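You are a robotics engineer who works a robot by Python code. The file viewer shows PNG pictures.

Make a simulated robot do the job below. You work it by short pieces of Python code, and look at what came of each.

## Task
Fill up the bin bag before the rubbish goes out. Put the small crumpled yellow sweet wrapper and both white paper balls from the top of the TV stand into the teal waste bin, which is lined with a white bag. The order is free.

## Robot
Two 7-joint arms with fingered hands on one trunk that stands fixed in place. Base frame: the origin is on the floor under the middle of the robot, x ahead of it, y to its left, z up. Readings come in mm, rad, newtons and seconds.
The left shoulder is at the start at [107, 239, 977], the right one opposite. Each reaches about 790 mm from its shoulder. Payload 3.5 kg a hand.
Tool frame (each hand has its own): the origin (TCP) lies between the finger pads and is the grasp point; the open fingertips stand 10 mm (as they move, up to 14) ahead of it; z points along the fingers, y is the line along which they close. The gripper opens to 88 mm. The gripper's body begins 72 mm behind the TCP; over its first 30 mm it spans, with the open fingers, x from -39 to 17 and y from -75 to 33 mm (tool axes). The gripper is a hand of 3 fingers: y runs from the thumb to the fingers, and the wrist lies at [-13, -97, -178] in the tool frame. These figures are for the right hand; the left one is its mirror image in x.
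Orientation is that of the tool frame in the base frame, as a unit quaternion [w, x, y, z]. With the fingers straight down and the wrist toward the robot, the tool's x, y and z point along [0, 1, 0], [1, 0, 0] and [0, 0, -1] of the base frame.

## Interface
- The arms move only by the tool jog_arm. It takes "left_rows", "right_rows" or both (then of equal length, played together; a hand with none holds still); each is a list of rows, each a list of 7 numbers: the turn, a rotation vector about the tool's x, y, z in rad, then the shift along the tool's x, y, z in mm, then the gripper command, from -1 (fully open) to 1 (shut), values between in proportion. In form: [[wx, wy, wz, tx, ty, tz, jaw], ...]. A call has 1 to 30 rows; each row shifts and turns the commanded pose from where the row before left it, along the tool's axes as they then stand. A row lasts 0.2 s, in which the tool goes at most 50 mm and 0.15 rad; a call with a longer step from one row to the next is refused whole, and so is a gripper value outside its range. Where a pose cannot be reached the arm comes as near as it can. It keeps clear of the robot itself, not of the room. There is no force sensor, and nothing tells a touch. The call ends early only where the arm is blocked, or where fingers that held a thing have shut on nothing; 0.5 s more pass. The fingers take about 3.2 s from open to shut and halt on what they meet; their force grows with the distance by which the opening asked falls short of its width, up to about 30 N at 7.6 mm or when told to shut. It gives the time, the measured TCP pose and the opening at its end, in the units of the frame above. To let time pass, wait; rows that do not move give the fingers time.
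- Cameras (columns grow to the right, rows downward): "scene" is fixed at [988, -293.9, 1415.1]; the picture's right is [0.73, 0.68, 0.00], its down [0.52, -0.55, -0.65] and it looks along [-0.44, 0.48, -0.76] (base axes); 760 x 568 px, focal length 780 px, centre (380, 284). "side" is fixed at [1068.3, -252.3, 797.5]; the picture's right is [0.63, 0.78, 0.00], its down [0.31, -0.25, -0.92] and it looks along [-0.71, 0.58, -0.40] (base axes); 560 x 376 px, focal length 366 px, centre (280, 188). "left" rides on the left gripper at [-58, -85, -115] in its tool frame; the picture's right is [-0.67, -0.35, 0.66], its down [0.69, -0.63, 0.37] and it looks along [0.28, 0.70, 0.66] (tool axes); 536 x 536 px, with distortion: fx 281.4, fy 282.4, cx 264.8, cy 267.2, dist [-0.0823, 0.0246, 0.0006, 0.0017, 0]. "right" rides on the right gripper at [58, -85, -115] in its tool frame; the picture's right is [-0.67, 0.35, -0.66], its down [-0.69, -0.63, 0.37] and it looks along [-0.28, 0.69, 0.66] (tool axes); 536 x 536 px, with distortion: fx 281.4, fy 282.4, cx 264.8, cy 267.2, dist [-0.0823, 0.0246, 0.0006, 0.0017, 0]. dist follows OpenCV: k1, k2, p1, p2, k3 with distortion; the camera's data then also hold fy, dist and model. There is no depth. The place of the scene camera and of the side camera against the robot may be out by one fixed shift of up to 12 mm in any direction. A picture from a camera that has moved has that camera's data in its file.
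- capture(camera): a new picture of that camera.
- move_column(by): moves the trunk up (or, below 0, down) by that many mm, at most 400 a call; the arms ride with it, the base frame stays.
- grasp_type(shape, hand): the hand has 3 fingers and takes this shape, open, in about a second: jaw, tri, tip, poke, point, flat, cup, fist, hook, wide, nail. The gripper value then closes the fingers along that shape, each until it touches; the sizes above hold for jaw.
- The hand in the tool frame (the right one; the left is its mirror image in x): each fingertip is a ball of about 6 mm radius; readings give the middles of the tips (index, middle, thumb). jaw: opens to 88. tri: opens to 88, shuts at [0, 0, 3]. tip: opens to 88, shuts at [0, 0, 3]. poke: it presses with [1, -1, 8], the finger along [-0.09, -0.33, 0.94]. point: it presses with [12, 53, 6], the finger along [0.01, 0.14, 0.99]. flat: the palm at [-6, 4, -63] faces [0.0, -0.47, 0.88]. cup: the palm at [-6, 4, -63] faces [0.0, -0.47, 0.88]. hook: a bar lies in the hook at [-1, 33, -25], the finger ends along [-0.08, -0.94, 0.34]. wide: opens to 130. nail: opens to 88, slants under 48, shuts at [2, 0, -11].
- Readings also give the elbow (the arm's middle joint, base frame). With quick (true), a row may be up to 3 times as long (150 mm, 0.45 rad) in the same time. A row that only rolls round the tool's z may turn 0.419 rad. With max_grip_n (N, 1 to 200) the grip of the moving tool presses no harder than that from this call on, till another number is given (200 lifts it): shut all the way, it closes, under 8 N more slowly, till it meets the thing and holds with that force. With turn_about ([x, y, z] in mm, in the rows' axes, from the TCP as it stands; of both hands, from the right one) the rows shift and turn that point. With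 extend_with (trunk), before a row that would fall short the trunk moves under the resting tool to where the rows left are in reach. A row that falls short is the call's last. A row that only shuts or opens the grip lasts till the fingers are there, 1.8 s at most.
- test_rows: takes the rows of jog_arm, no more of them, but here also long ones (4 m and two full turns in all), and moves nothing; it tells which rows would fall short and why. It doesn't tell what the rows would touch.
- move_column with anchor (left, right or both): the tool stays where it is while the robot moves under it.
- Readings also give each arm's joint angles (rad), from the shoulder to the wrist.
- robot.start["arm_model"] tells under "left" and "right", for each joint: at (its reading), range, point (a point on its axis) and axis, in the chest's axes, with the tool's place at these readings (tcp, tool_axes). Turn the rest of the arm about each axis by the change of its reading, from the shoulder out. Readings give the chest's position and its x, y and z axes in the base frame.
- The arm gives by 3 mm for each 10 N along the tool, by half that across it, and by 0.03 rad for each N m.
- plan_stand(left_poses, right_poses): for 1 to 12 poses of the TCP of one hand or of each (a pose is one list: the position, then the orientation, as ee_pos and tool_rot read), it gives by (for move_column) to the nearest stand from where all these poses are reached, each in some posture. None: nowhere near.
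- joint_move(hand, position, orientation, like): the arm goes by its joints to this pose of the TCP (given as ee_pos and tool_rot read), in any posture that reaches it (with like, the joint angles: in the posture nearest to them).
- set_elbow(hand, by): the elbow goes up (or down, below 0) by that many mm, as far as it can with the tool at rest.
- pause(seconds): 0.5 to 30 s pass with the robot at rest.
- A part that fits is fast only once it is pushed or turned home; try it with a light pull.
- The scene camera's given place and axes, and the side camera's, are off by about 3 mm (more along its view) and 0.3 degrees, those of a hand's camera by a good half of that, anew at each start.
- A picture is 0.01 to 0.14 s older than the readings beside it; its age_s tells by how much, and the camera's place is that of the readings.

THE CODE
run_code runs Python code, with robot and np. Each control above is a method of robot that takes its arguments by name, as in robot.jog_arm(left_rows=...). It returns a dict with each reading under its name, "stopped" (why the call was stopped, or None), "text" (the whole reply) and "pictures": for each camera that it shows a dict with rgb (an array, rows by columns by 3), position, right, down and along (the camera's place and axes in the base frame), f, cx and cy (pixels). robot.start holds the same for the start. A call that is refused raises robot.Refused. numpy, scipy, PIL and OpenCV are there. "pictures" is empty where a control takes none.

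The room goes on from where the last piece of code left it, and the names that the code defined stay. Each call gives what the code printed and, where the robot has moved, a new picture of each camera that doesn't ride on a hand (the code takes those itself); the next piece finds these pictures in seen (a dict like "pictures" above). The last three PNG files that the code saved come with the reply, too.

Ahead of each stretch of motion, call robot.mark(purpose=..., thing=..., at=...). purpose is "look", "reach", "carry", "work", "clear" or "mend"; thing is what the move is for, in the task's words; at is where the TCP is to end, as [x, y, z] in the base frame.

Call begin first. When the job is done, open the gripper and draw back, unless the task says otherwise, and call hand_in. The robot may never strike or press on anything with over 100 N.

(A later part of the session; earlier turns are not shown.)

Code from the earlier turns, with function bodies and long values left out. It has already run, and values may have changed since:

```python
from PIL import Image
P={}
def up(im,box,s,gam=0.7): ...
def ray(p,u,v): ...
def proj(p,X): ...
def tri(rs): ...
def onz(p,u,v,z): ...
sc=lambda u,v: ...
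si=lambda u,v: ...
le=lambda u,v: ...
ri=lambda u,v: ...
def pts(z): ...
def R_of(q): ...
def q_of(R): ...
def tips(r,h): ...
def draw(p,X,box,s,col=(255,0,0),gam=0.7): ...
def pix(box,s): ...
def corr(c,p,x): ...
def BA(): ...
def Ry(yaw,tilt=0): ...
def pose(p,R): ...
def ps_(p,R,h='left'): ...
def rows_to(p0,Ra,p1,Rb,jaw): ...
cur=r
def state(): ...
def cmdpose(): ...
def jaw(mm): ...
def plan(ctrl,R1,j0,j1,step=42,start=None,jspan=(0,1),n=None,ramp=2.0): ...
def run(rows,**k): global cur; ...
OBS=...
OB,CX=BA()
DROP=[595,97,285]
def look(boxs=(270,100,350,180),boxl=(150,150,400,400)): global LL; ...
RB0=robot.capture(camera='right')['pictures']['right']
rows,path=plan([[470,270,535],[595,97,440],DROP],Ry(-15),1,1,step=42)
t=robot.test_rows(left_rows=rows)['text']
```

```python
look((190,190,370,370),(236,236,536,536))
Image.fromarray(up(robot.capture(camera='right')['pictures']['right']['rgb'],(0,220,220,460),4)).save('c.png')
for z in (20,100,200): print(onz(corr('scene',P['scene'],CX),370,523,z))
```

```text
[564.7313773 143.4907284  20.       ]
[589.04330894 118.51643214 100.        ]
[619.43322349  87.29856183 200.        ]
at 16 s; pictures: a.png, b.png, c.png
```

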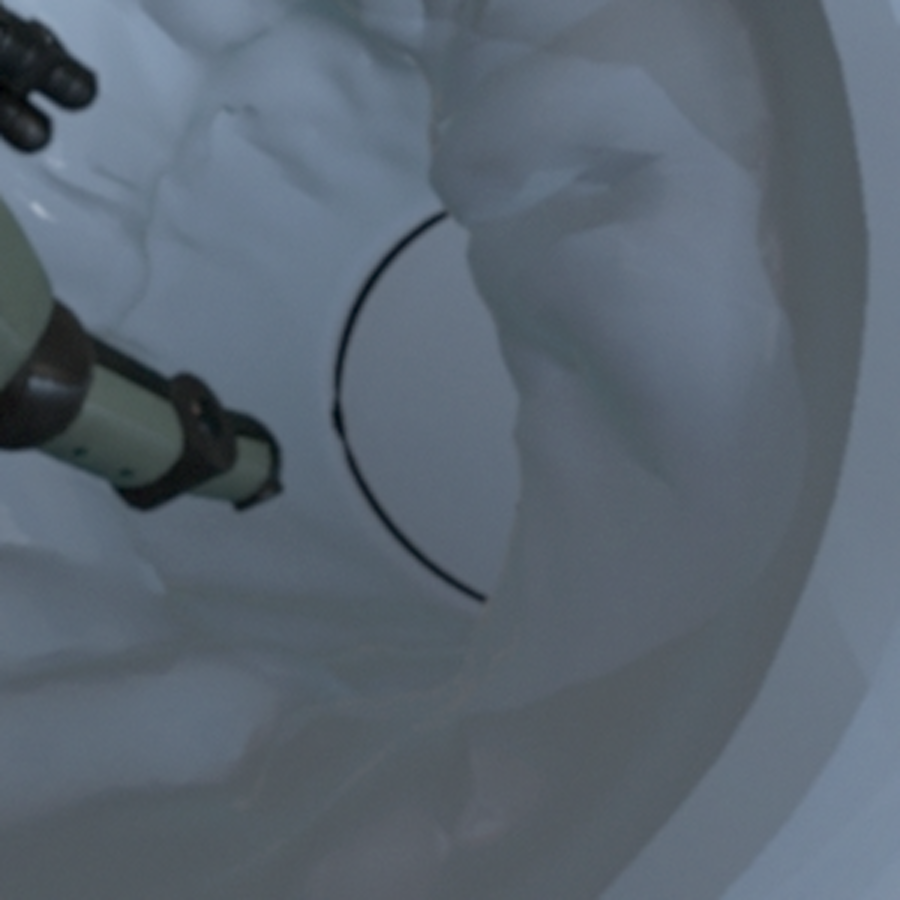

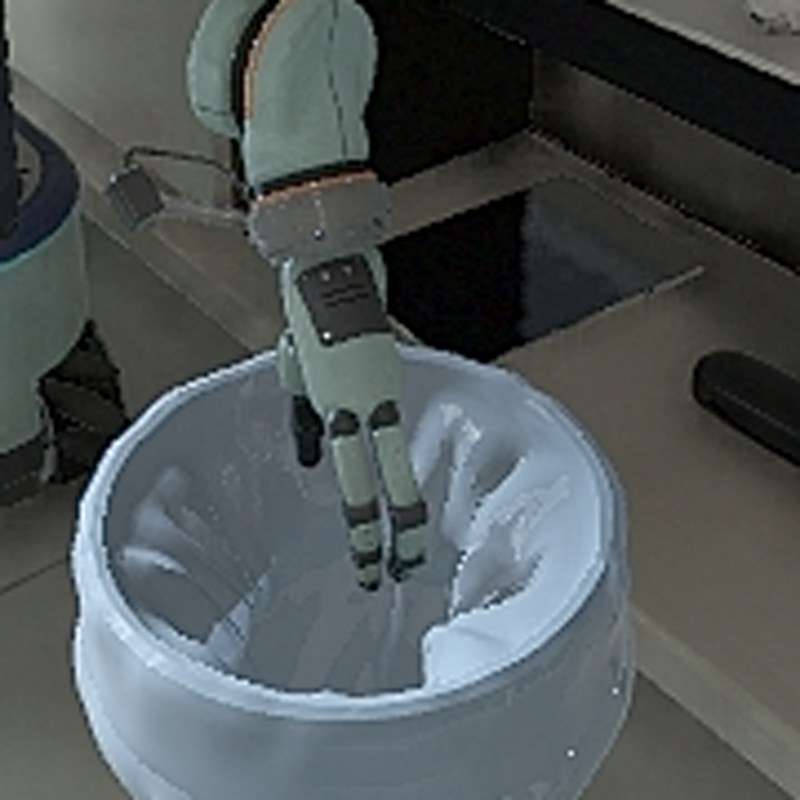

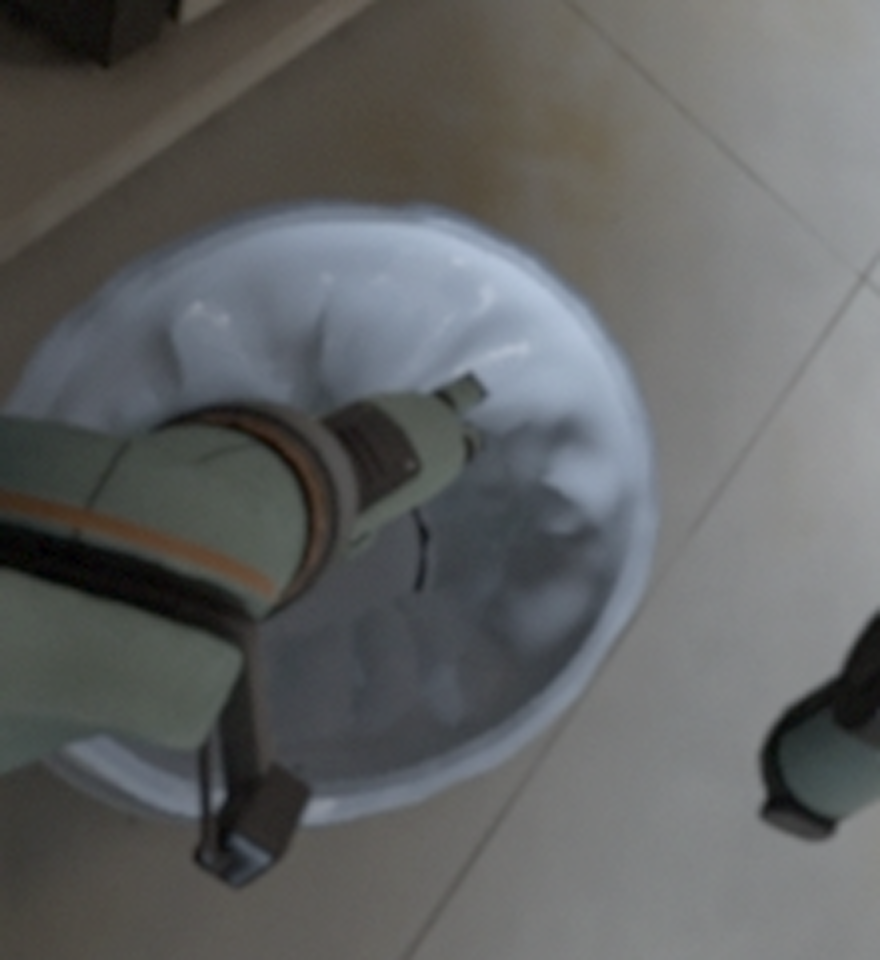

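```python
b=OB['b1']
robot.mark(purpose="reach",thing="white paper ball (near the front edge)",at=b.tolist())
rows,path=plan([[595,100,400],[603,240,555],[b[0],b[1]-1,555],[b[0],b[1]-1,522]],Ry(0),jaw(72),jaw(72),step=45)
print(path.round(0));t=robot.test_rows(left_rows=rows)['text'];print(t)
if t.startswith('every'):
    run(rows)
    L4=robot.capture(camera='left')['pictures']['left']
    Image.fromarray(draw(L4,np.vstack([OB['b1'],tips(cur,'left')]),(200,200,450,450),4)).save('a.png')
    Image.fromarray(up(robot.capture(camera='right')['pictures']['right']['rgb'],(0,220,220,460),4)).save('c.png')
```

```text
[[594.  98. 302.]
 [594. 103. 341.]
 [595. 114. 382.]
 [597. 131. 422.]
 [598. 154. 458.]
 [600. 182. 491.]
 [602. 214. 519.]
 [604. 250. 542.]
 [607. 291. 554.]
 [611. 334. 552.]
 [613. 362. 534.]
 [613. 365. 522.]]
every row is in reach
left fingertips at the last pose, as now bent (base frame): [[655.0, 360.0, 519.0], [656.0, 374.0, 519.0], [571.0, 365.0, 519.0]]
{'t': 19.6, 'stopped': None, 'left_ee_pos': [614.0, 363.1, 521.9], 'left_tool_rot': [0.001, 0.709, 0.705, -0.001], 'left_opening': 73.0, 'left_fingertips': [[-5.2, 42.8, 3.0], [8.9, 41.7, 2.8], [0.8, -42.9, 3.4]], 'left_elbow': [239.0, 460.2, 692.8], 'left_joint angles': [0.581, 0.909, -0.096, 1.758, 0.983, -1.264, 0.764], 'right_ee_pos': [556.5, 56.8, 697.6]}
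at 20 s; pictures: scene, side, a.png, c.png
```

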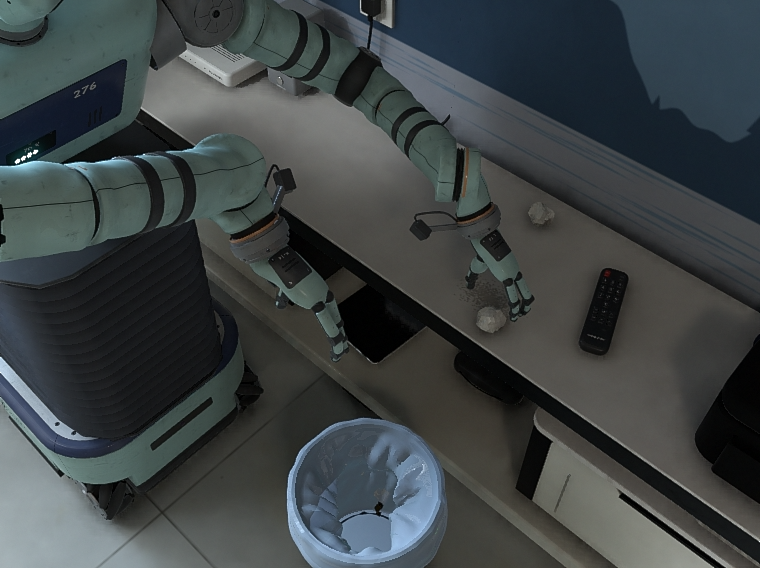

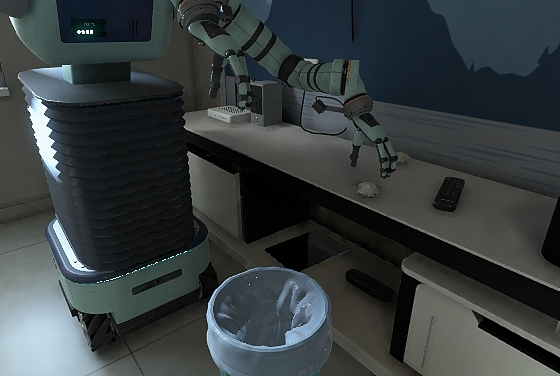

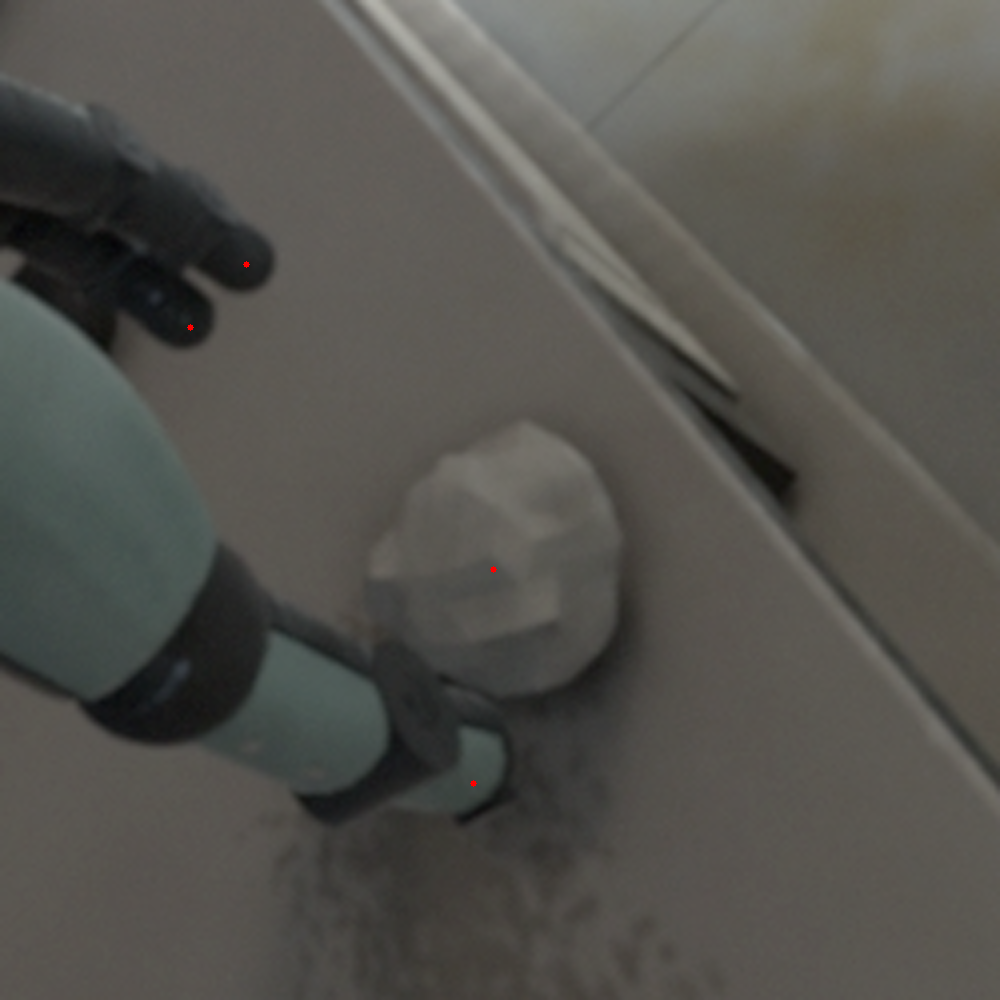

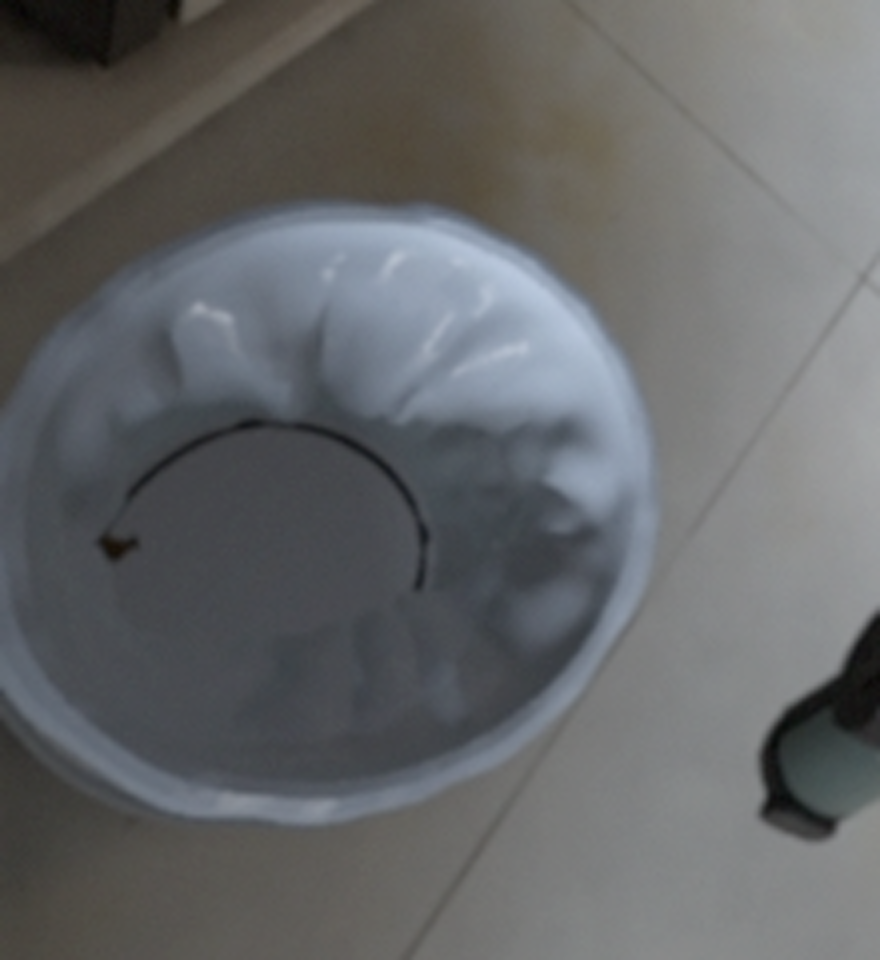

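```python
g=OB['b1']+[0,-0.8,0]
rows,path=plan([g],Ry(0),jaw(72),jaw(68),step=22)
print(path.round(1))
run(rows+[[0,0,0,0,0,0,jaw(18)]],max_grip_n=6)
look((330,135,410,215))
```

```text
[[613.7 364.9 513.6]
 [613.5 365.  494.7]
 [613.3 365.2 477.9]
 [613.3 365.2 471.5]]
{'t': 25.6, 'stopped': None, 'left_ee_pos': [613.0, 363.6, 472.5], 'left_tool_rot': [0.0, 0.707, 0.707, -0.002], 'left_opening': 29.9, 'left_fingertips': [[-5.3, 18.4, 3.2], [10.2, 20.4, 3.6], [-0.6, -25.1, 2.9]], 'left_elbow': [232.8, 443.7, 674.5], 'left_joint angles': [0.572, 0.838, -0.14, 1.641, 0.876, -1.124, 0.688], 'right_ee_pos': [556.5, 56.9, 697.6]}
at 26 s; pictures: scene, side, a.png, b.png
```

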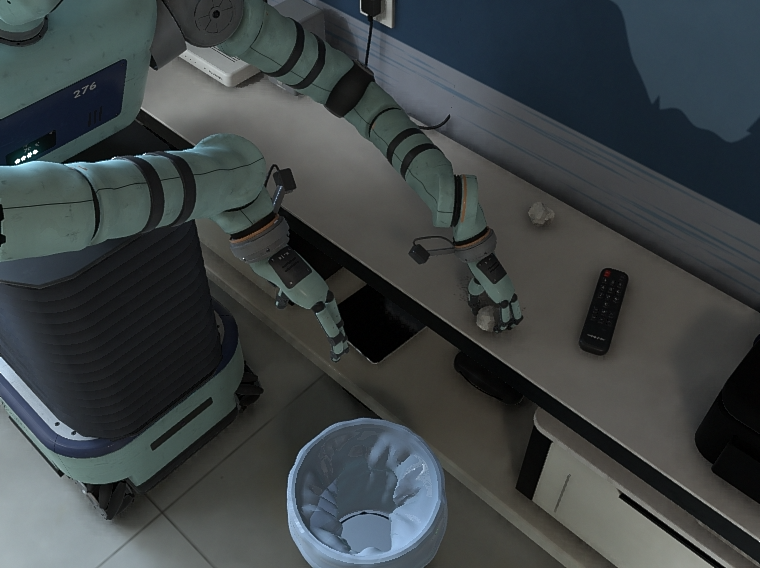

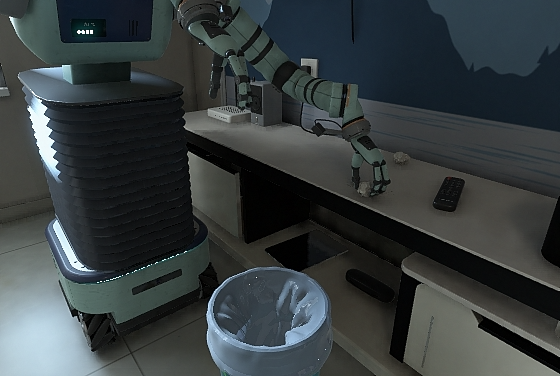

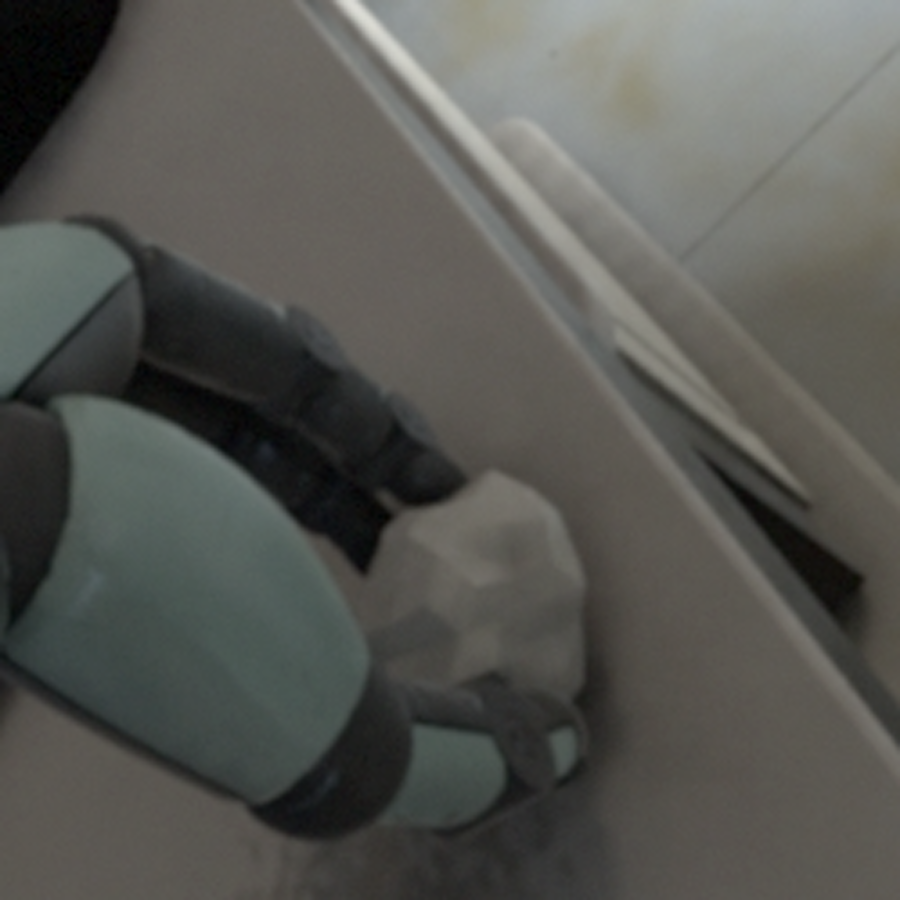

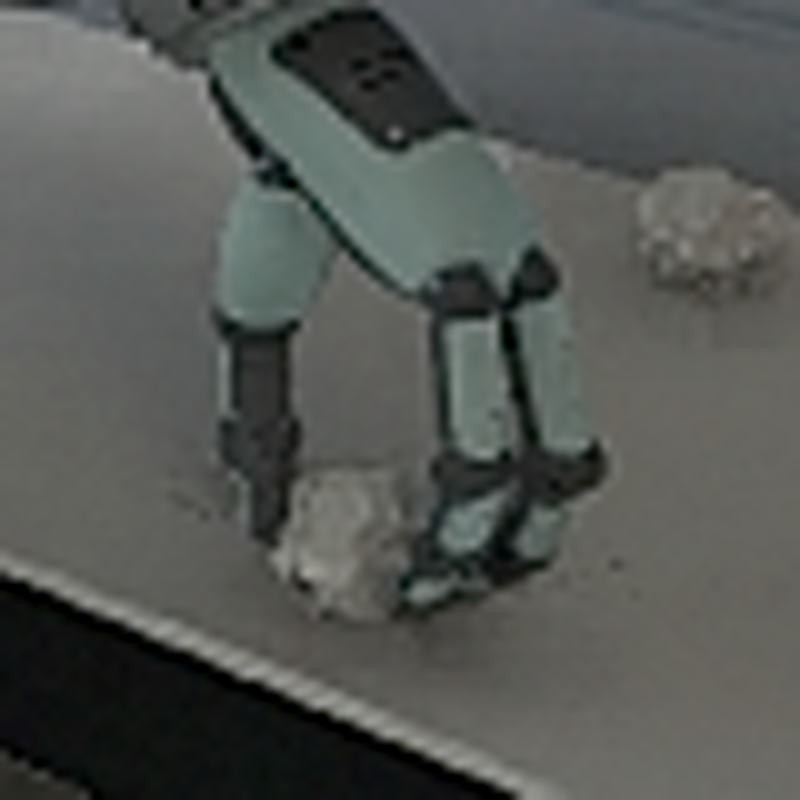

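```python
Image.fromarray(up(robot.capture(camera='right')['pictures']['right']['rgb'],(0,260,180,440),5,0.55)).save('a.png')
Image.fromarray(up(robot.capture(camera='scene')['pictures']['scene']['rgb'],(270,400,470,568),5)).save('b.png')
```

```text
at 26 s; pictures: a.png, b.png
```

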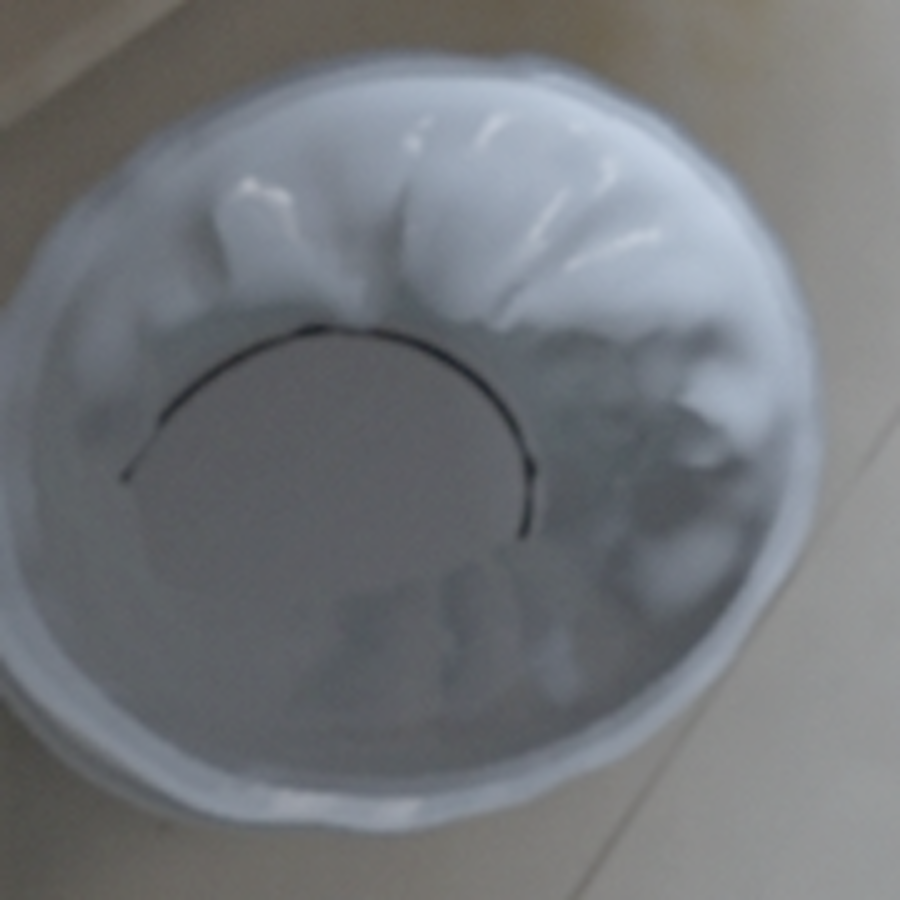

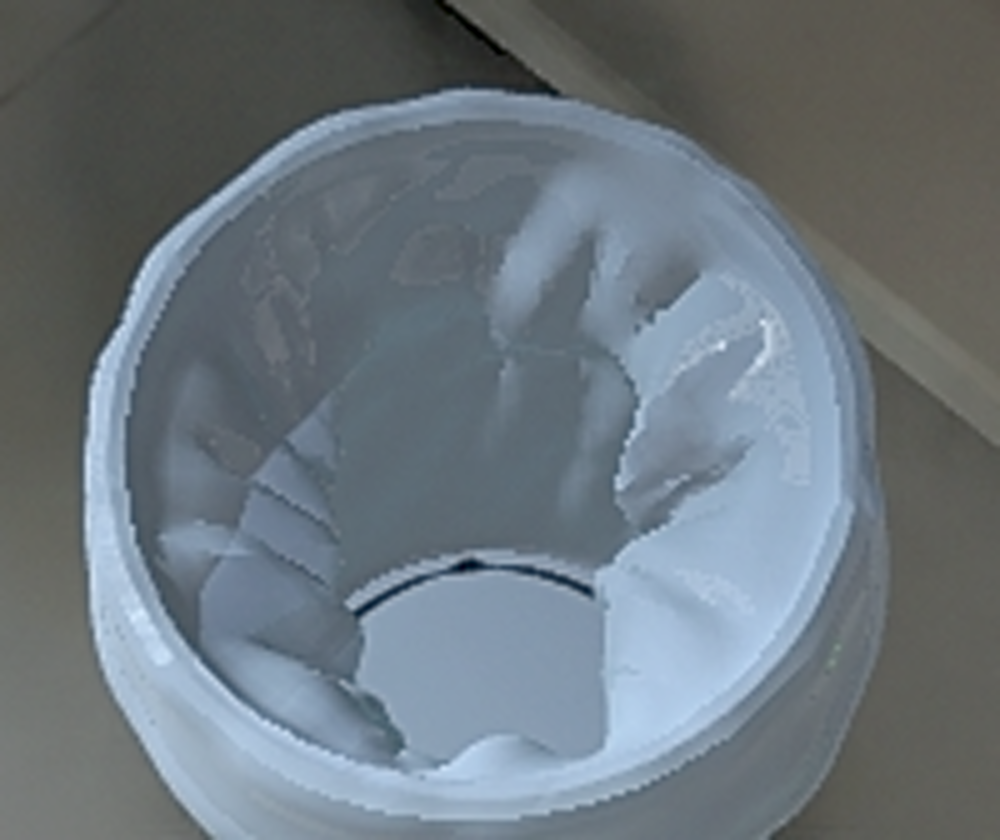

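```python
DROP=[595,98,280]
robot.mark(purpose="carry",thing="white paper ball (near the front edge)",at=DROP)
J=jaw(18)
rows,path=plan([[613,365,540],[603,240,545],[595,100,400],DROP],Ry(-15),J,J,step=40,ramp=3)
print(path.round(0));t=robot.test_rows(left_rows=rows)['text'];print(t)
if t.startswith('every'):
    run(rows)
    look((190,190,370,370),(0,0,536,536))
```

```text
[[613. 365. 482.]
 [612. 360. 505.]
 [611. 339. 532.]
 [608. 303. 542.]
 [605. 265. 538.]
 [603. 231. 522.]
 [601. 200. 500.]
 [599. 172. 474.]
 [598. 147. 445.]
 [597. 128. 413.]
 [596. 113. 378.]
 [595. 104. 341.]
 [595.  99. 308.]
 [595.  98. 288.]
 [595.  98. 280.]]
every row is in reach
left fingertips at the last pose, as now bent (base frame): [[612.0, 89.0, 277.0], [617.0, 103.0, 277.0], [571.0, 105.0, 277.0]]
{'t': 29.5, 'stopped': None, 'left_ee_pos': [596.9, 98.3, 278.6], 'left_tool_rot': [0.0, 0.793, 0.609, 0.001], 'left_opening': 25.1, 'left_fingertips': [[-4.9, 16.2, 2.6], [8.9, 16.9, 1.9], [0.5, -23.4, 3.6]], 'left_elbow': [297.6, 263.5, 614.5], 'left_joint angles': [0.881, 0.274, -0.677, 0.909, 0.164, -0.595, 0.843], 'right_ee_pos': [556.6, 56.5, 697.6]}
at 30 s; pictures: scene, side, a.png, b.png
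```

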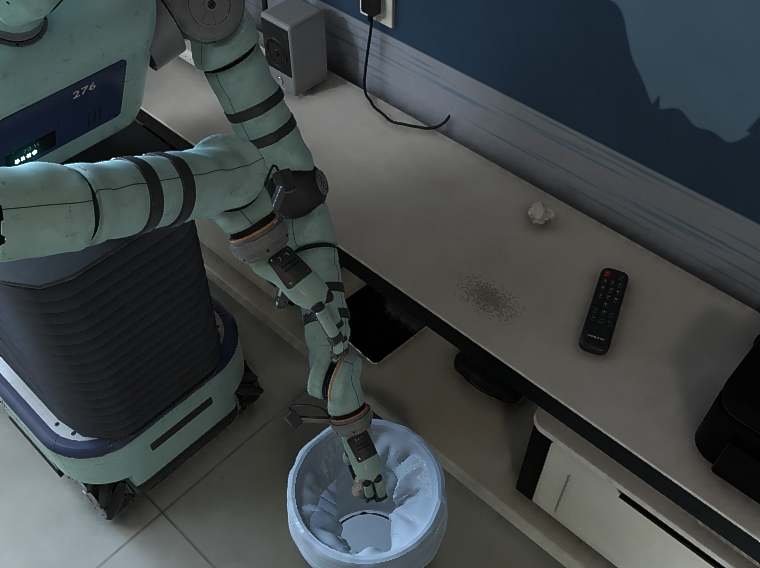

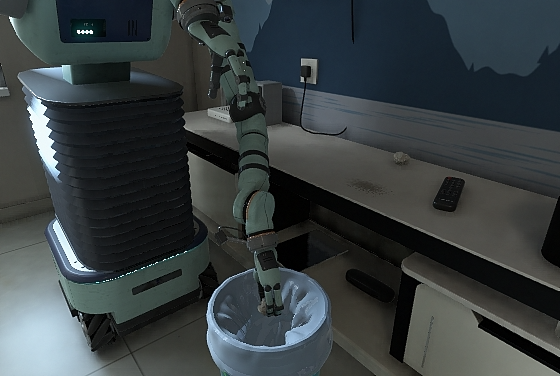

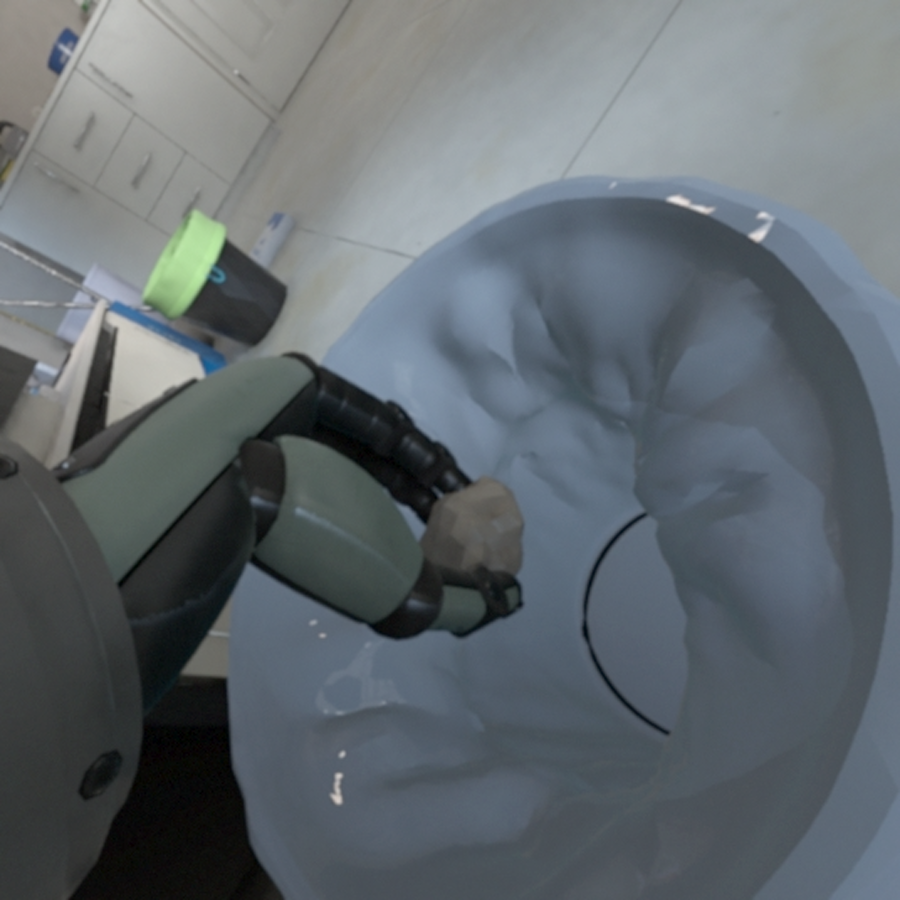

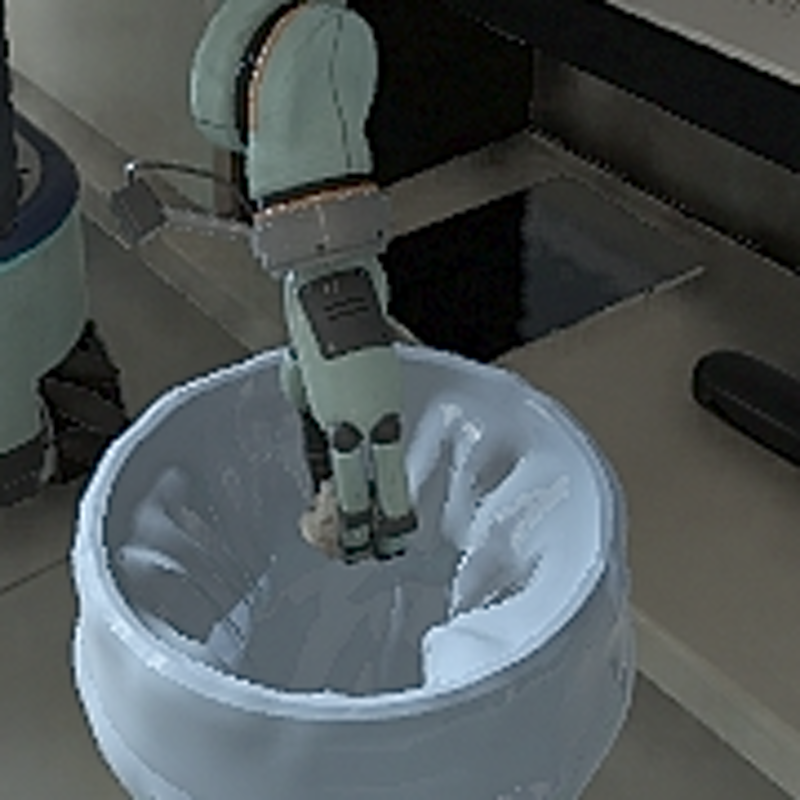

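```python
robot.mark(purpose="clear",thing="white paper ball (near the front edge)",at=DROP)
run([[0,0,0,0,0,0,jaw(72)]])
ims=[up(robot.capture(camera='scene')['pictures']['scene']['rgb'],(280,410,460,568),2.5) for i in range(6)]
Image.fromarray(np.vstack([np.hstack(ims[:3]),np.hstack(ims[3:])])).save('c.png')
look((190,190,370,370),(0,0,536,536))
```

```text
{'t': 31.1, 'stopped': None, 'left_ee_pos': [596.8, 98.4, 278.6], 'left_tool_rot': [0.0, 0.793, 0.609, 0.001], 'left_opening': 71.3, 'left_fingertips': [[-5.4, 41.1, 4.0], [9.6, 42.1, 4.1], [0.8, -42.3, 1.9]], 'left_elbow': [297.6, 263.5, 614.5], 'left_joint angles': [0.881, 0.274, -0.677, 0.909, 0.164, -0.595, 0.843], 'right_ee_pos': [556.6, 56.5, 697.6]}
at 31 s; pictures: scene, side, c.png, a.png, b.png
```

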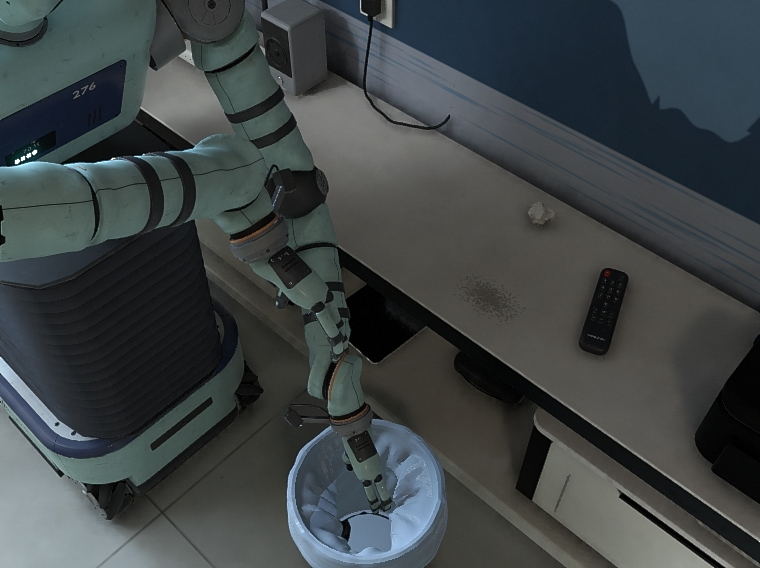

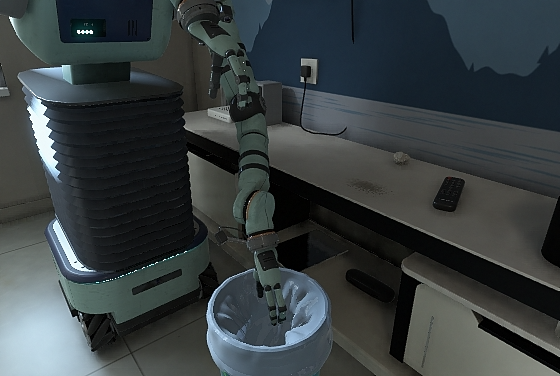

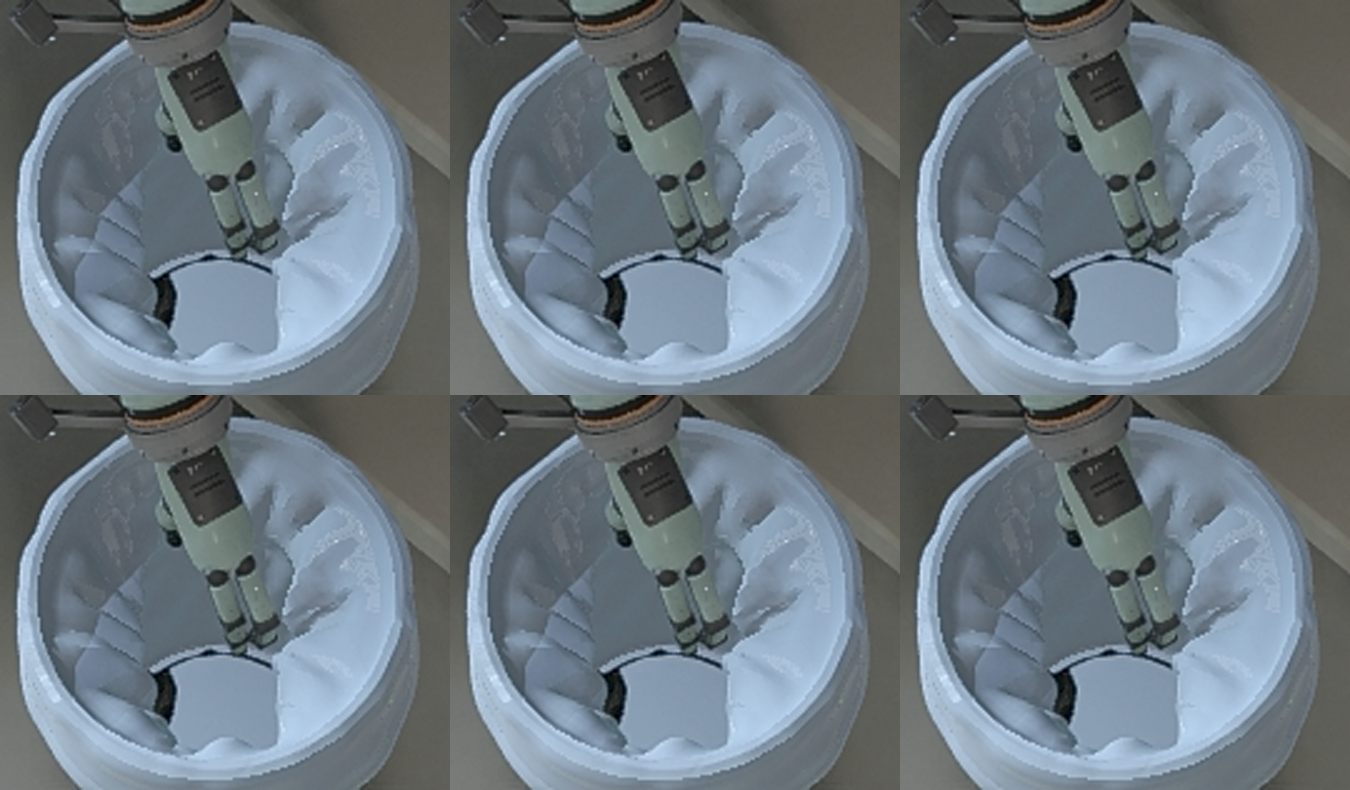

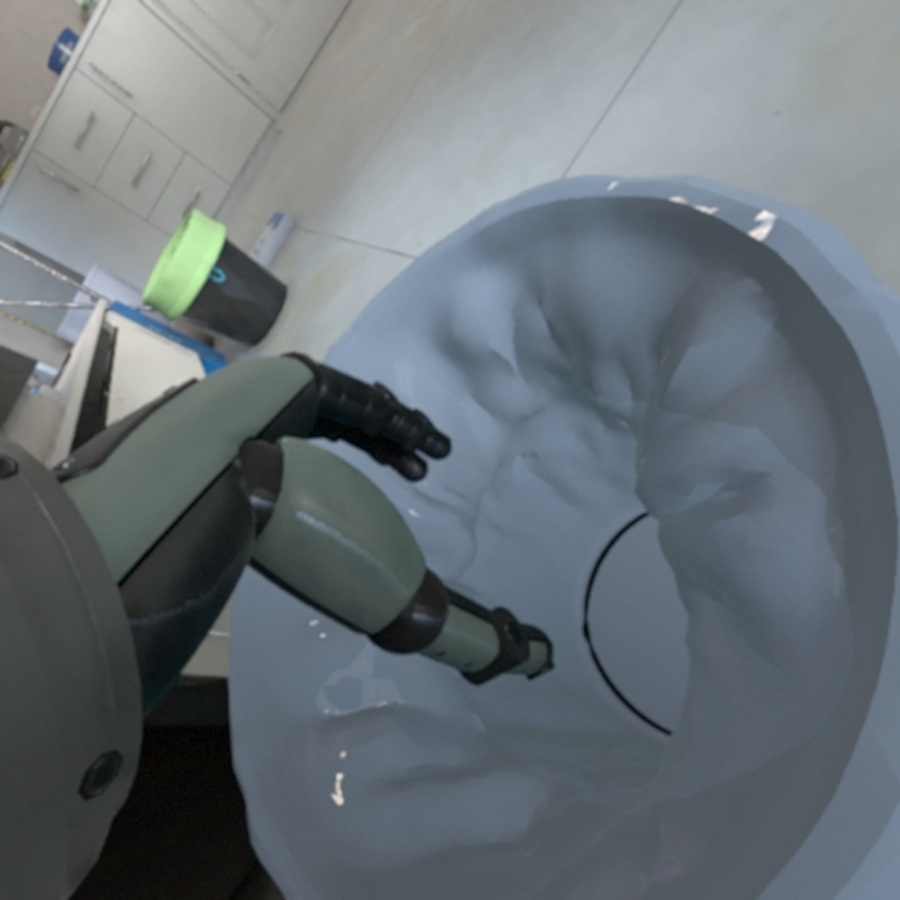

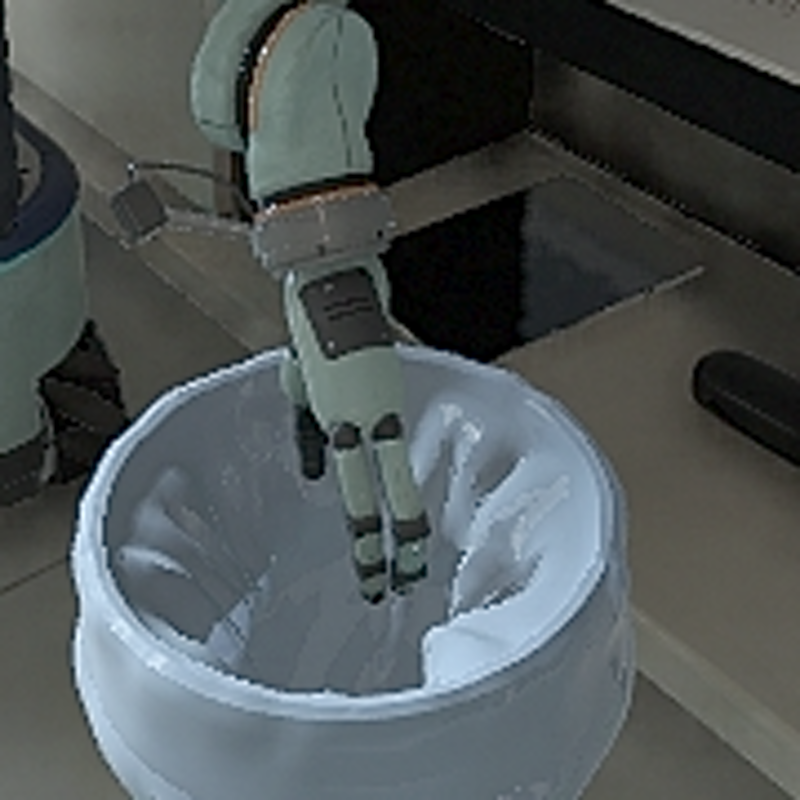

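```python
cs=corr('scene',P['scene'],CX);cd=corr('side',P['side'],CX)
print('speaker',onz(cs,297,96,454),onz(cs,327,78,454),'cable end',tri([ray(cs,449,116),ray(cd,346,128)]))
b=OB['b2'];RB=Ry(32)
robot.mark(purpose="reach",thing="white paper ball (near the wall)",at=b.tolist())
rows,path=plan([[595,100,400],[585,240,555],[545,540,570],[b[0],b[1]-1,555],[b[0],b[1]-1,522]],RB,jaw(72),jaw(72),step=46)
print(path.round(0));t=robot.test_rows(left_rows=rows)['text'];print(t)
if t.startswith('every'):
    run(rows)
    L5=robot.capture(camera='left')['pictures']['left']
    Image.fromarray(draw(L5,np.vstack([OB['b2'],tips(cur,'left')]),(200,200,450,450),4)).save('a.png')
    Image.fromarray(up(robot.capture(camera='right')['pictures']['right']['rgb'],(0,260,180,440),5,0.55)).save('c.png')
```

```text
speaker [-37.44080497 568.58265677 454.        ] [-37.25864278 654.4644327  454.        ] cable end (array([258. , 694.7, 487.3]), [0.1, 0.1])
[[595.  99. 298.]
 [595. 103. 339.]
 [594. 115. 383.]
 [593. 133. 425.]
 [591. 158. 463.]
 [588. 189. 496.]
 [585. 226. 522.]
 [580. 268. 540.]
 [575. 311. 553.]
 [569. 356. 560.]
 [564. 401. 563.]
 [557. 446. 565.]
 [551. 492. 566.]
 [545. 537. 566.]
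 [539. 581. 560.]
 [536. 606. 536.]
 [536. 608. 522.]]
every row is in reach
left fingertips at the last pose, as now bent (base frame): [[573.0, 625.0, 517.0], [566.0, 638.0, 517.0], [500.0, 586.0, 519.0]]
{'t': 35.1, 'stopped': None, 'left_ee_pos': [537.2, 608.3, 521.6], 'left_tool_rot': [-0.002, 0.485, 0.875, 0.0], 'left_opening': 71.0, 'left_fingertips': [[-5.4, 41.1, 4.0], [9.6, 42.1, 4.1], [0.8, -42.3, 1.9]], 'left_elbow': [174.8, 471.2, 695.2], 'left_joint angles': [0.337, 0.883, 0.435, 1.485, 0.972, -1.237, 0.696], 'right_ee_pos': [556.6, 56.8, 697.6]}
at 35 s; pictures: scene, side, a.png, c.png
```

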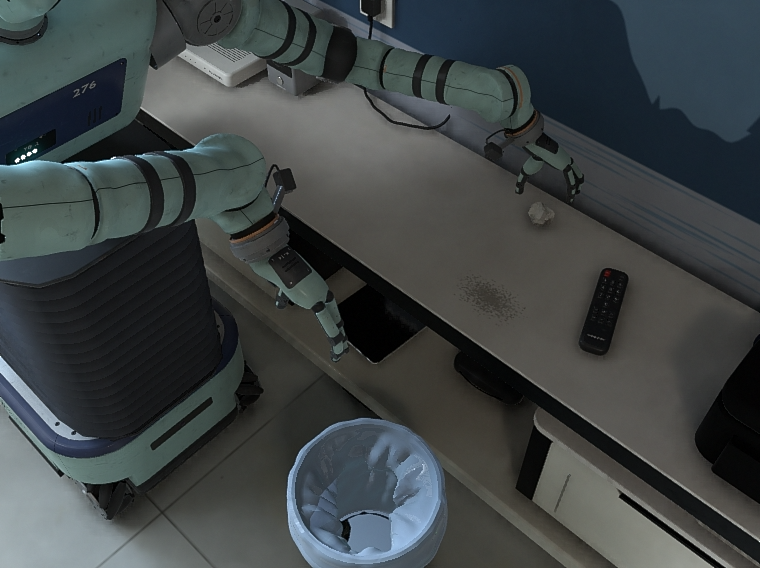

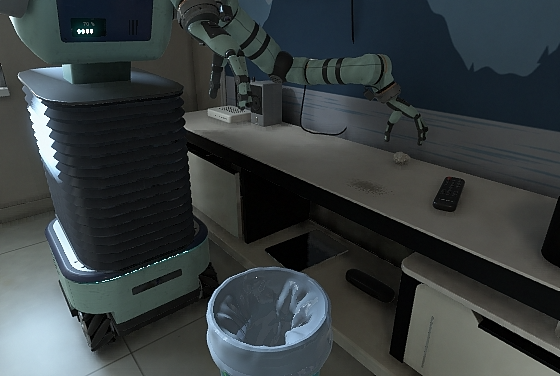

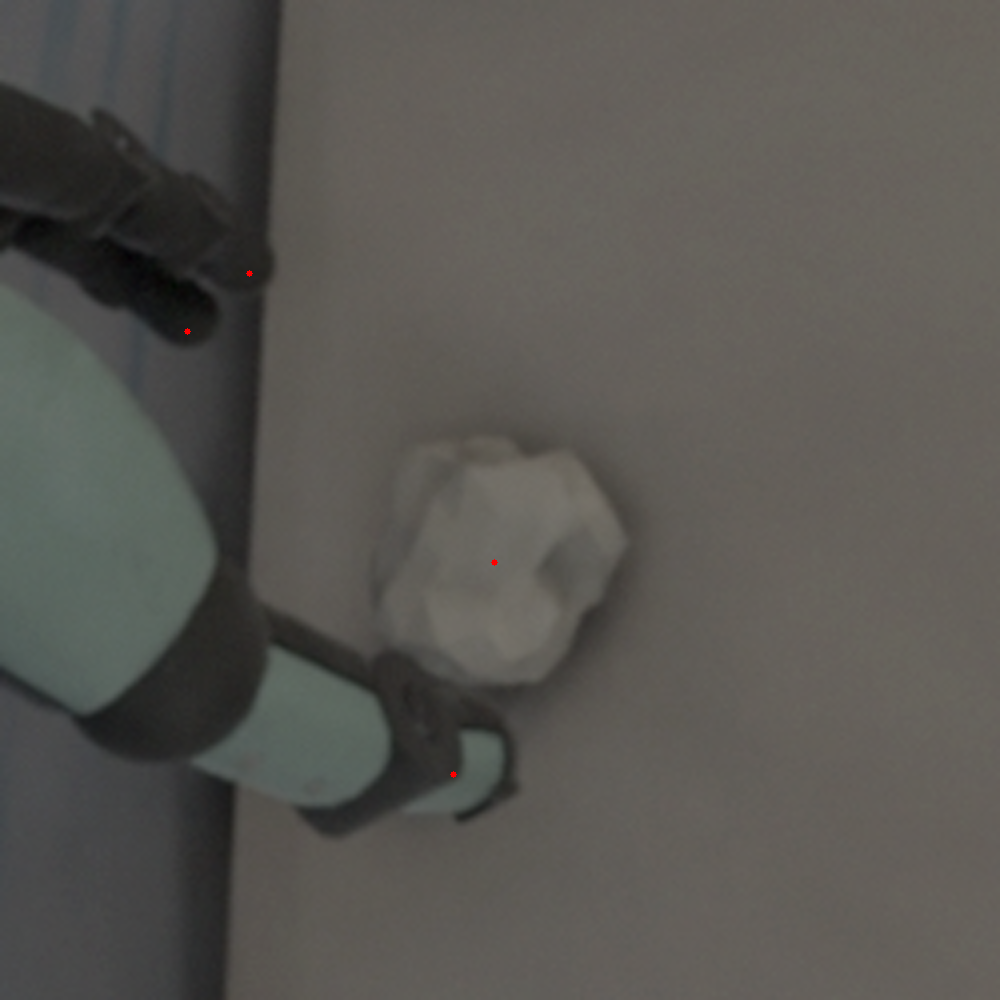

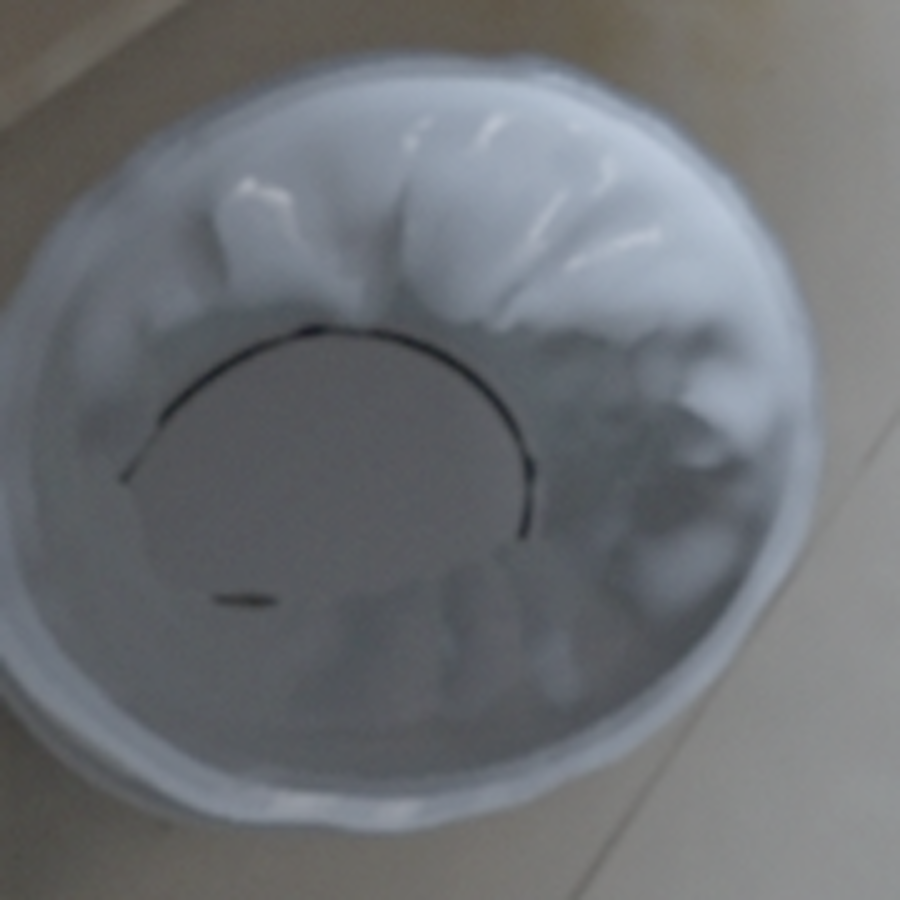

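```python
OBS+=[('left',L5,'b2',pix((200,200),4)(494,559))]
OB,CX=BA()
g=OB['b2']-RB.apply([1.2,0,0])+[0,0,-0.5]
rows,path=plan([g],RB,jaw(72),jaw(66),step=22)
print(path.round(1))
J=jaw(16)
run(rows+[[0,0,0,0,0,0,J]],max_grip_n=6)
look((360,105,440,185))
```

```text
b1 [613.3 366.1 471.5] [1.4 1.3 1.4]
b2 [535.9 608.3 472.1] [1.3 2.1 2.3]
red [693.1 569.8 471.6] [2.2 4.4 3.5]
wr [381.5 389.  467.2] [1.2 1.2 1.5]
[ 0.8  0.9  1.9  0.5  0.2  0.4 -1.7  3.7 -0.2 -0.3 -0.5 -0.3 -3.6 -2.1
  2.5 -0.1 -0.1 -0.6 -0.  -0.4 -0.5] maxres 1.08
[[535.8 607.6 512.8]
 [536.1 607.5 494.2]
 [536.4 607.3 477.8]
 [536.5 607.3 471.6]]
{'t': 37.7, 'stopped': None, 'left_ee_pos': [537.0, 608.5, 471.9], 'left_tool_rot': [-0.001, 0.485, 0.875, -0.001], 'left_opening': 32.2, 'left_fingertips': [[-5.7, 18.3, 3.2], [8.8, 25.1, 4.9], [0.0, -24.2, 2.6]], 'left_elbow': [180.9, 458.6, 679.2], 'left_joint angles': [0.377, 0.815, 0.391, 1.361, 0.881, -1.094, 0.6], 'right_ee_pos': [556.5, 56.9, 697.6]}
at 38 s; pictures: scene, side, a.png, b.png
```

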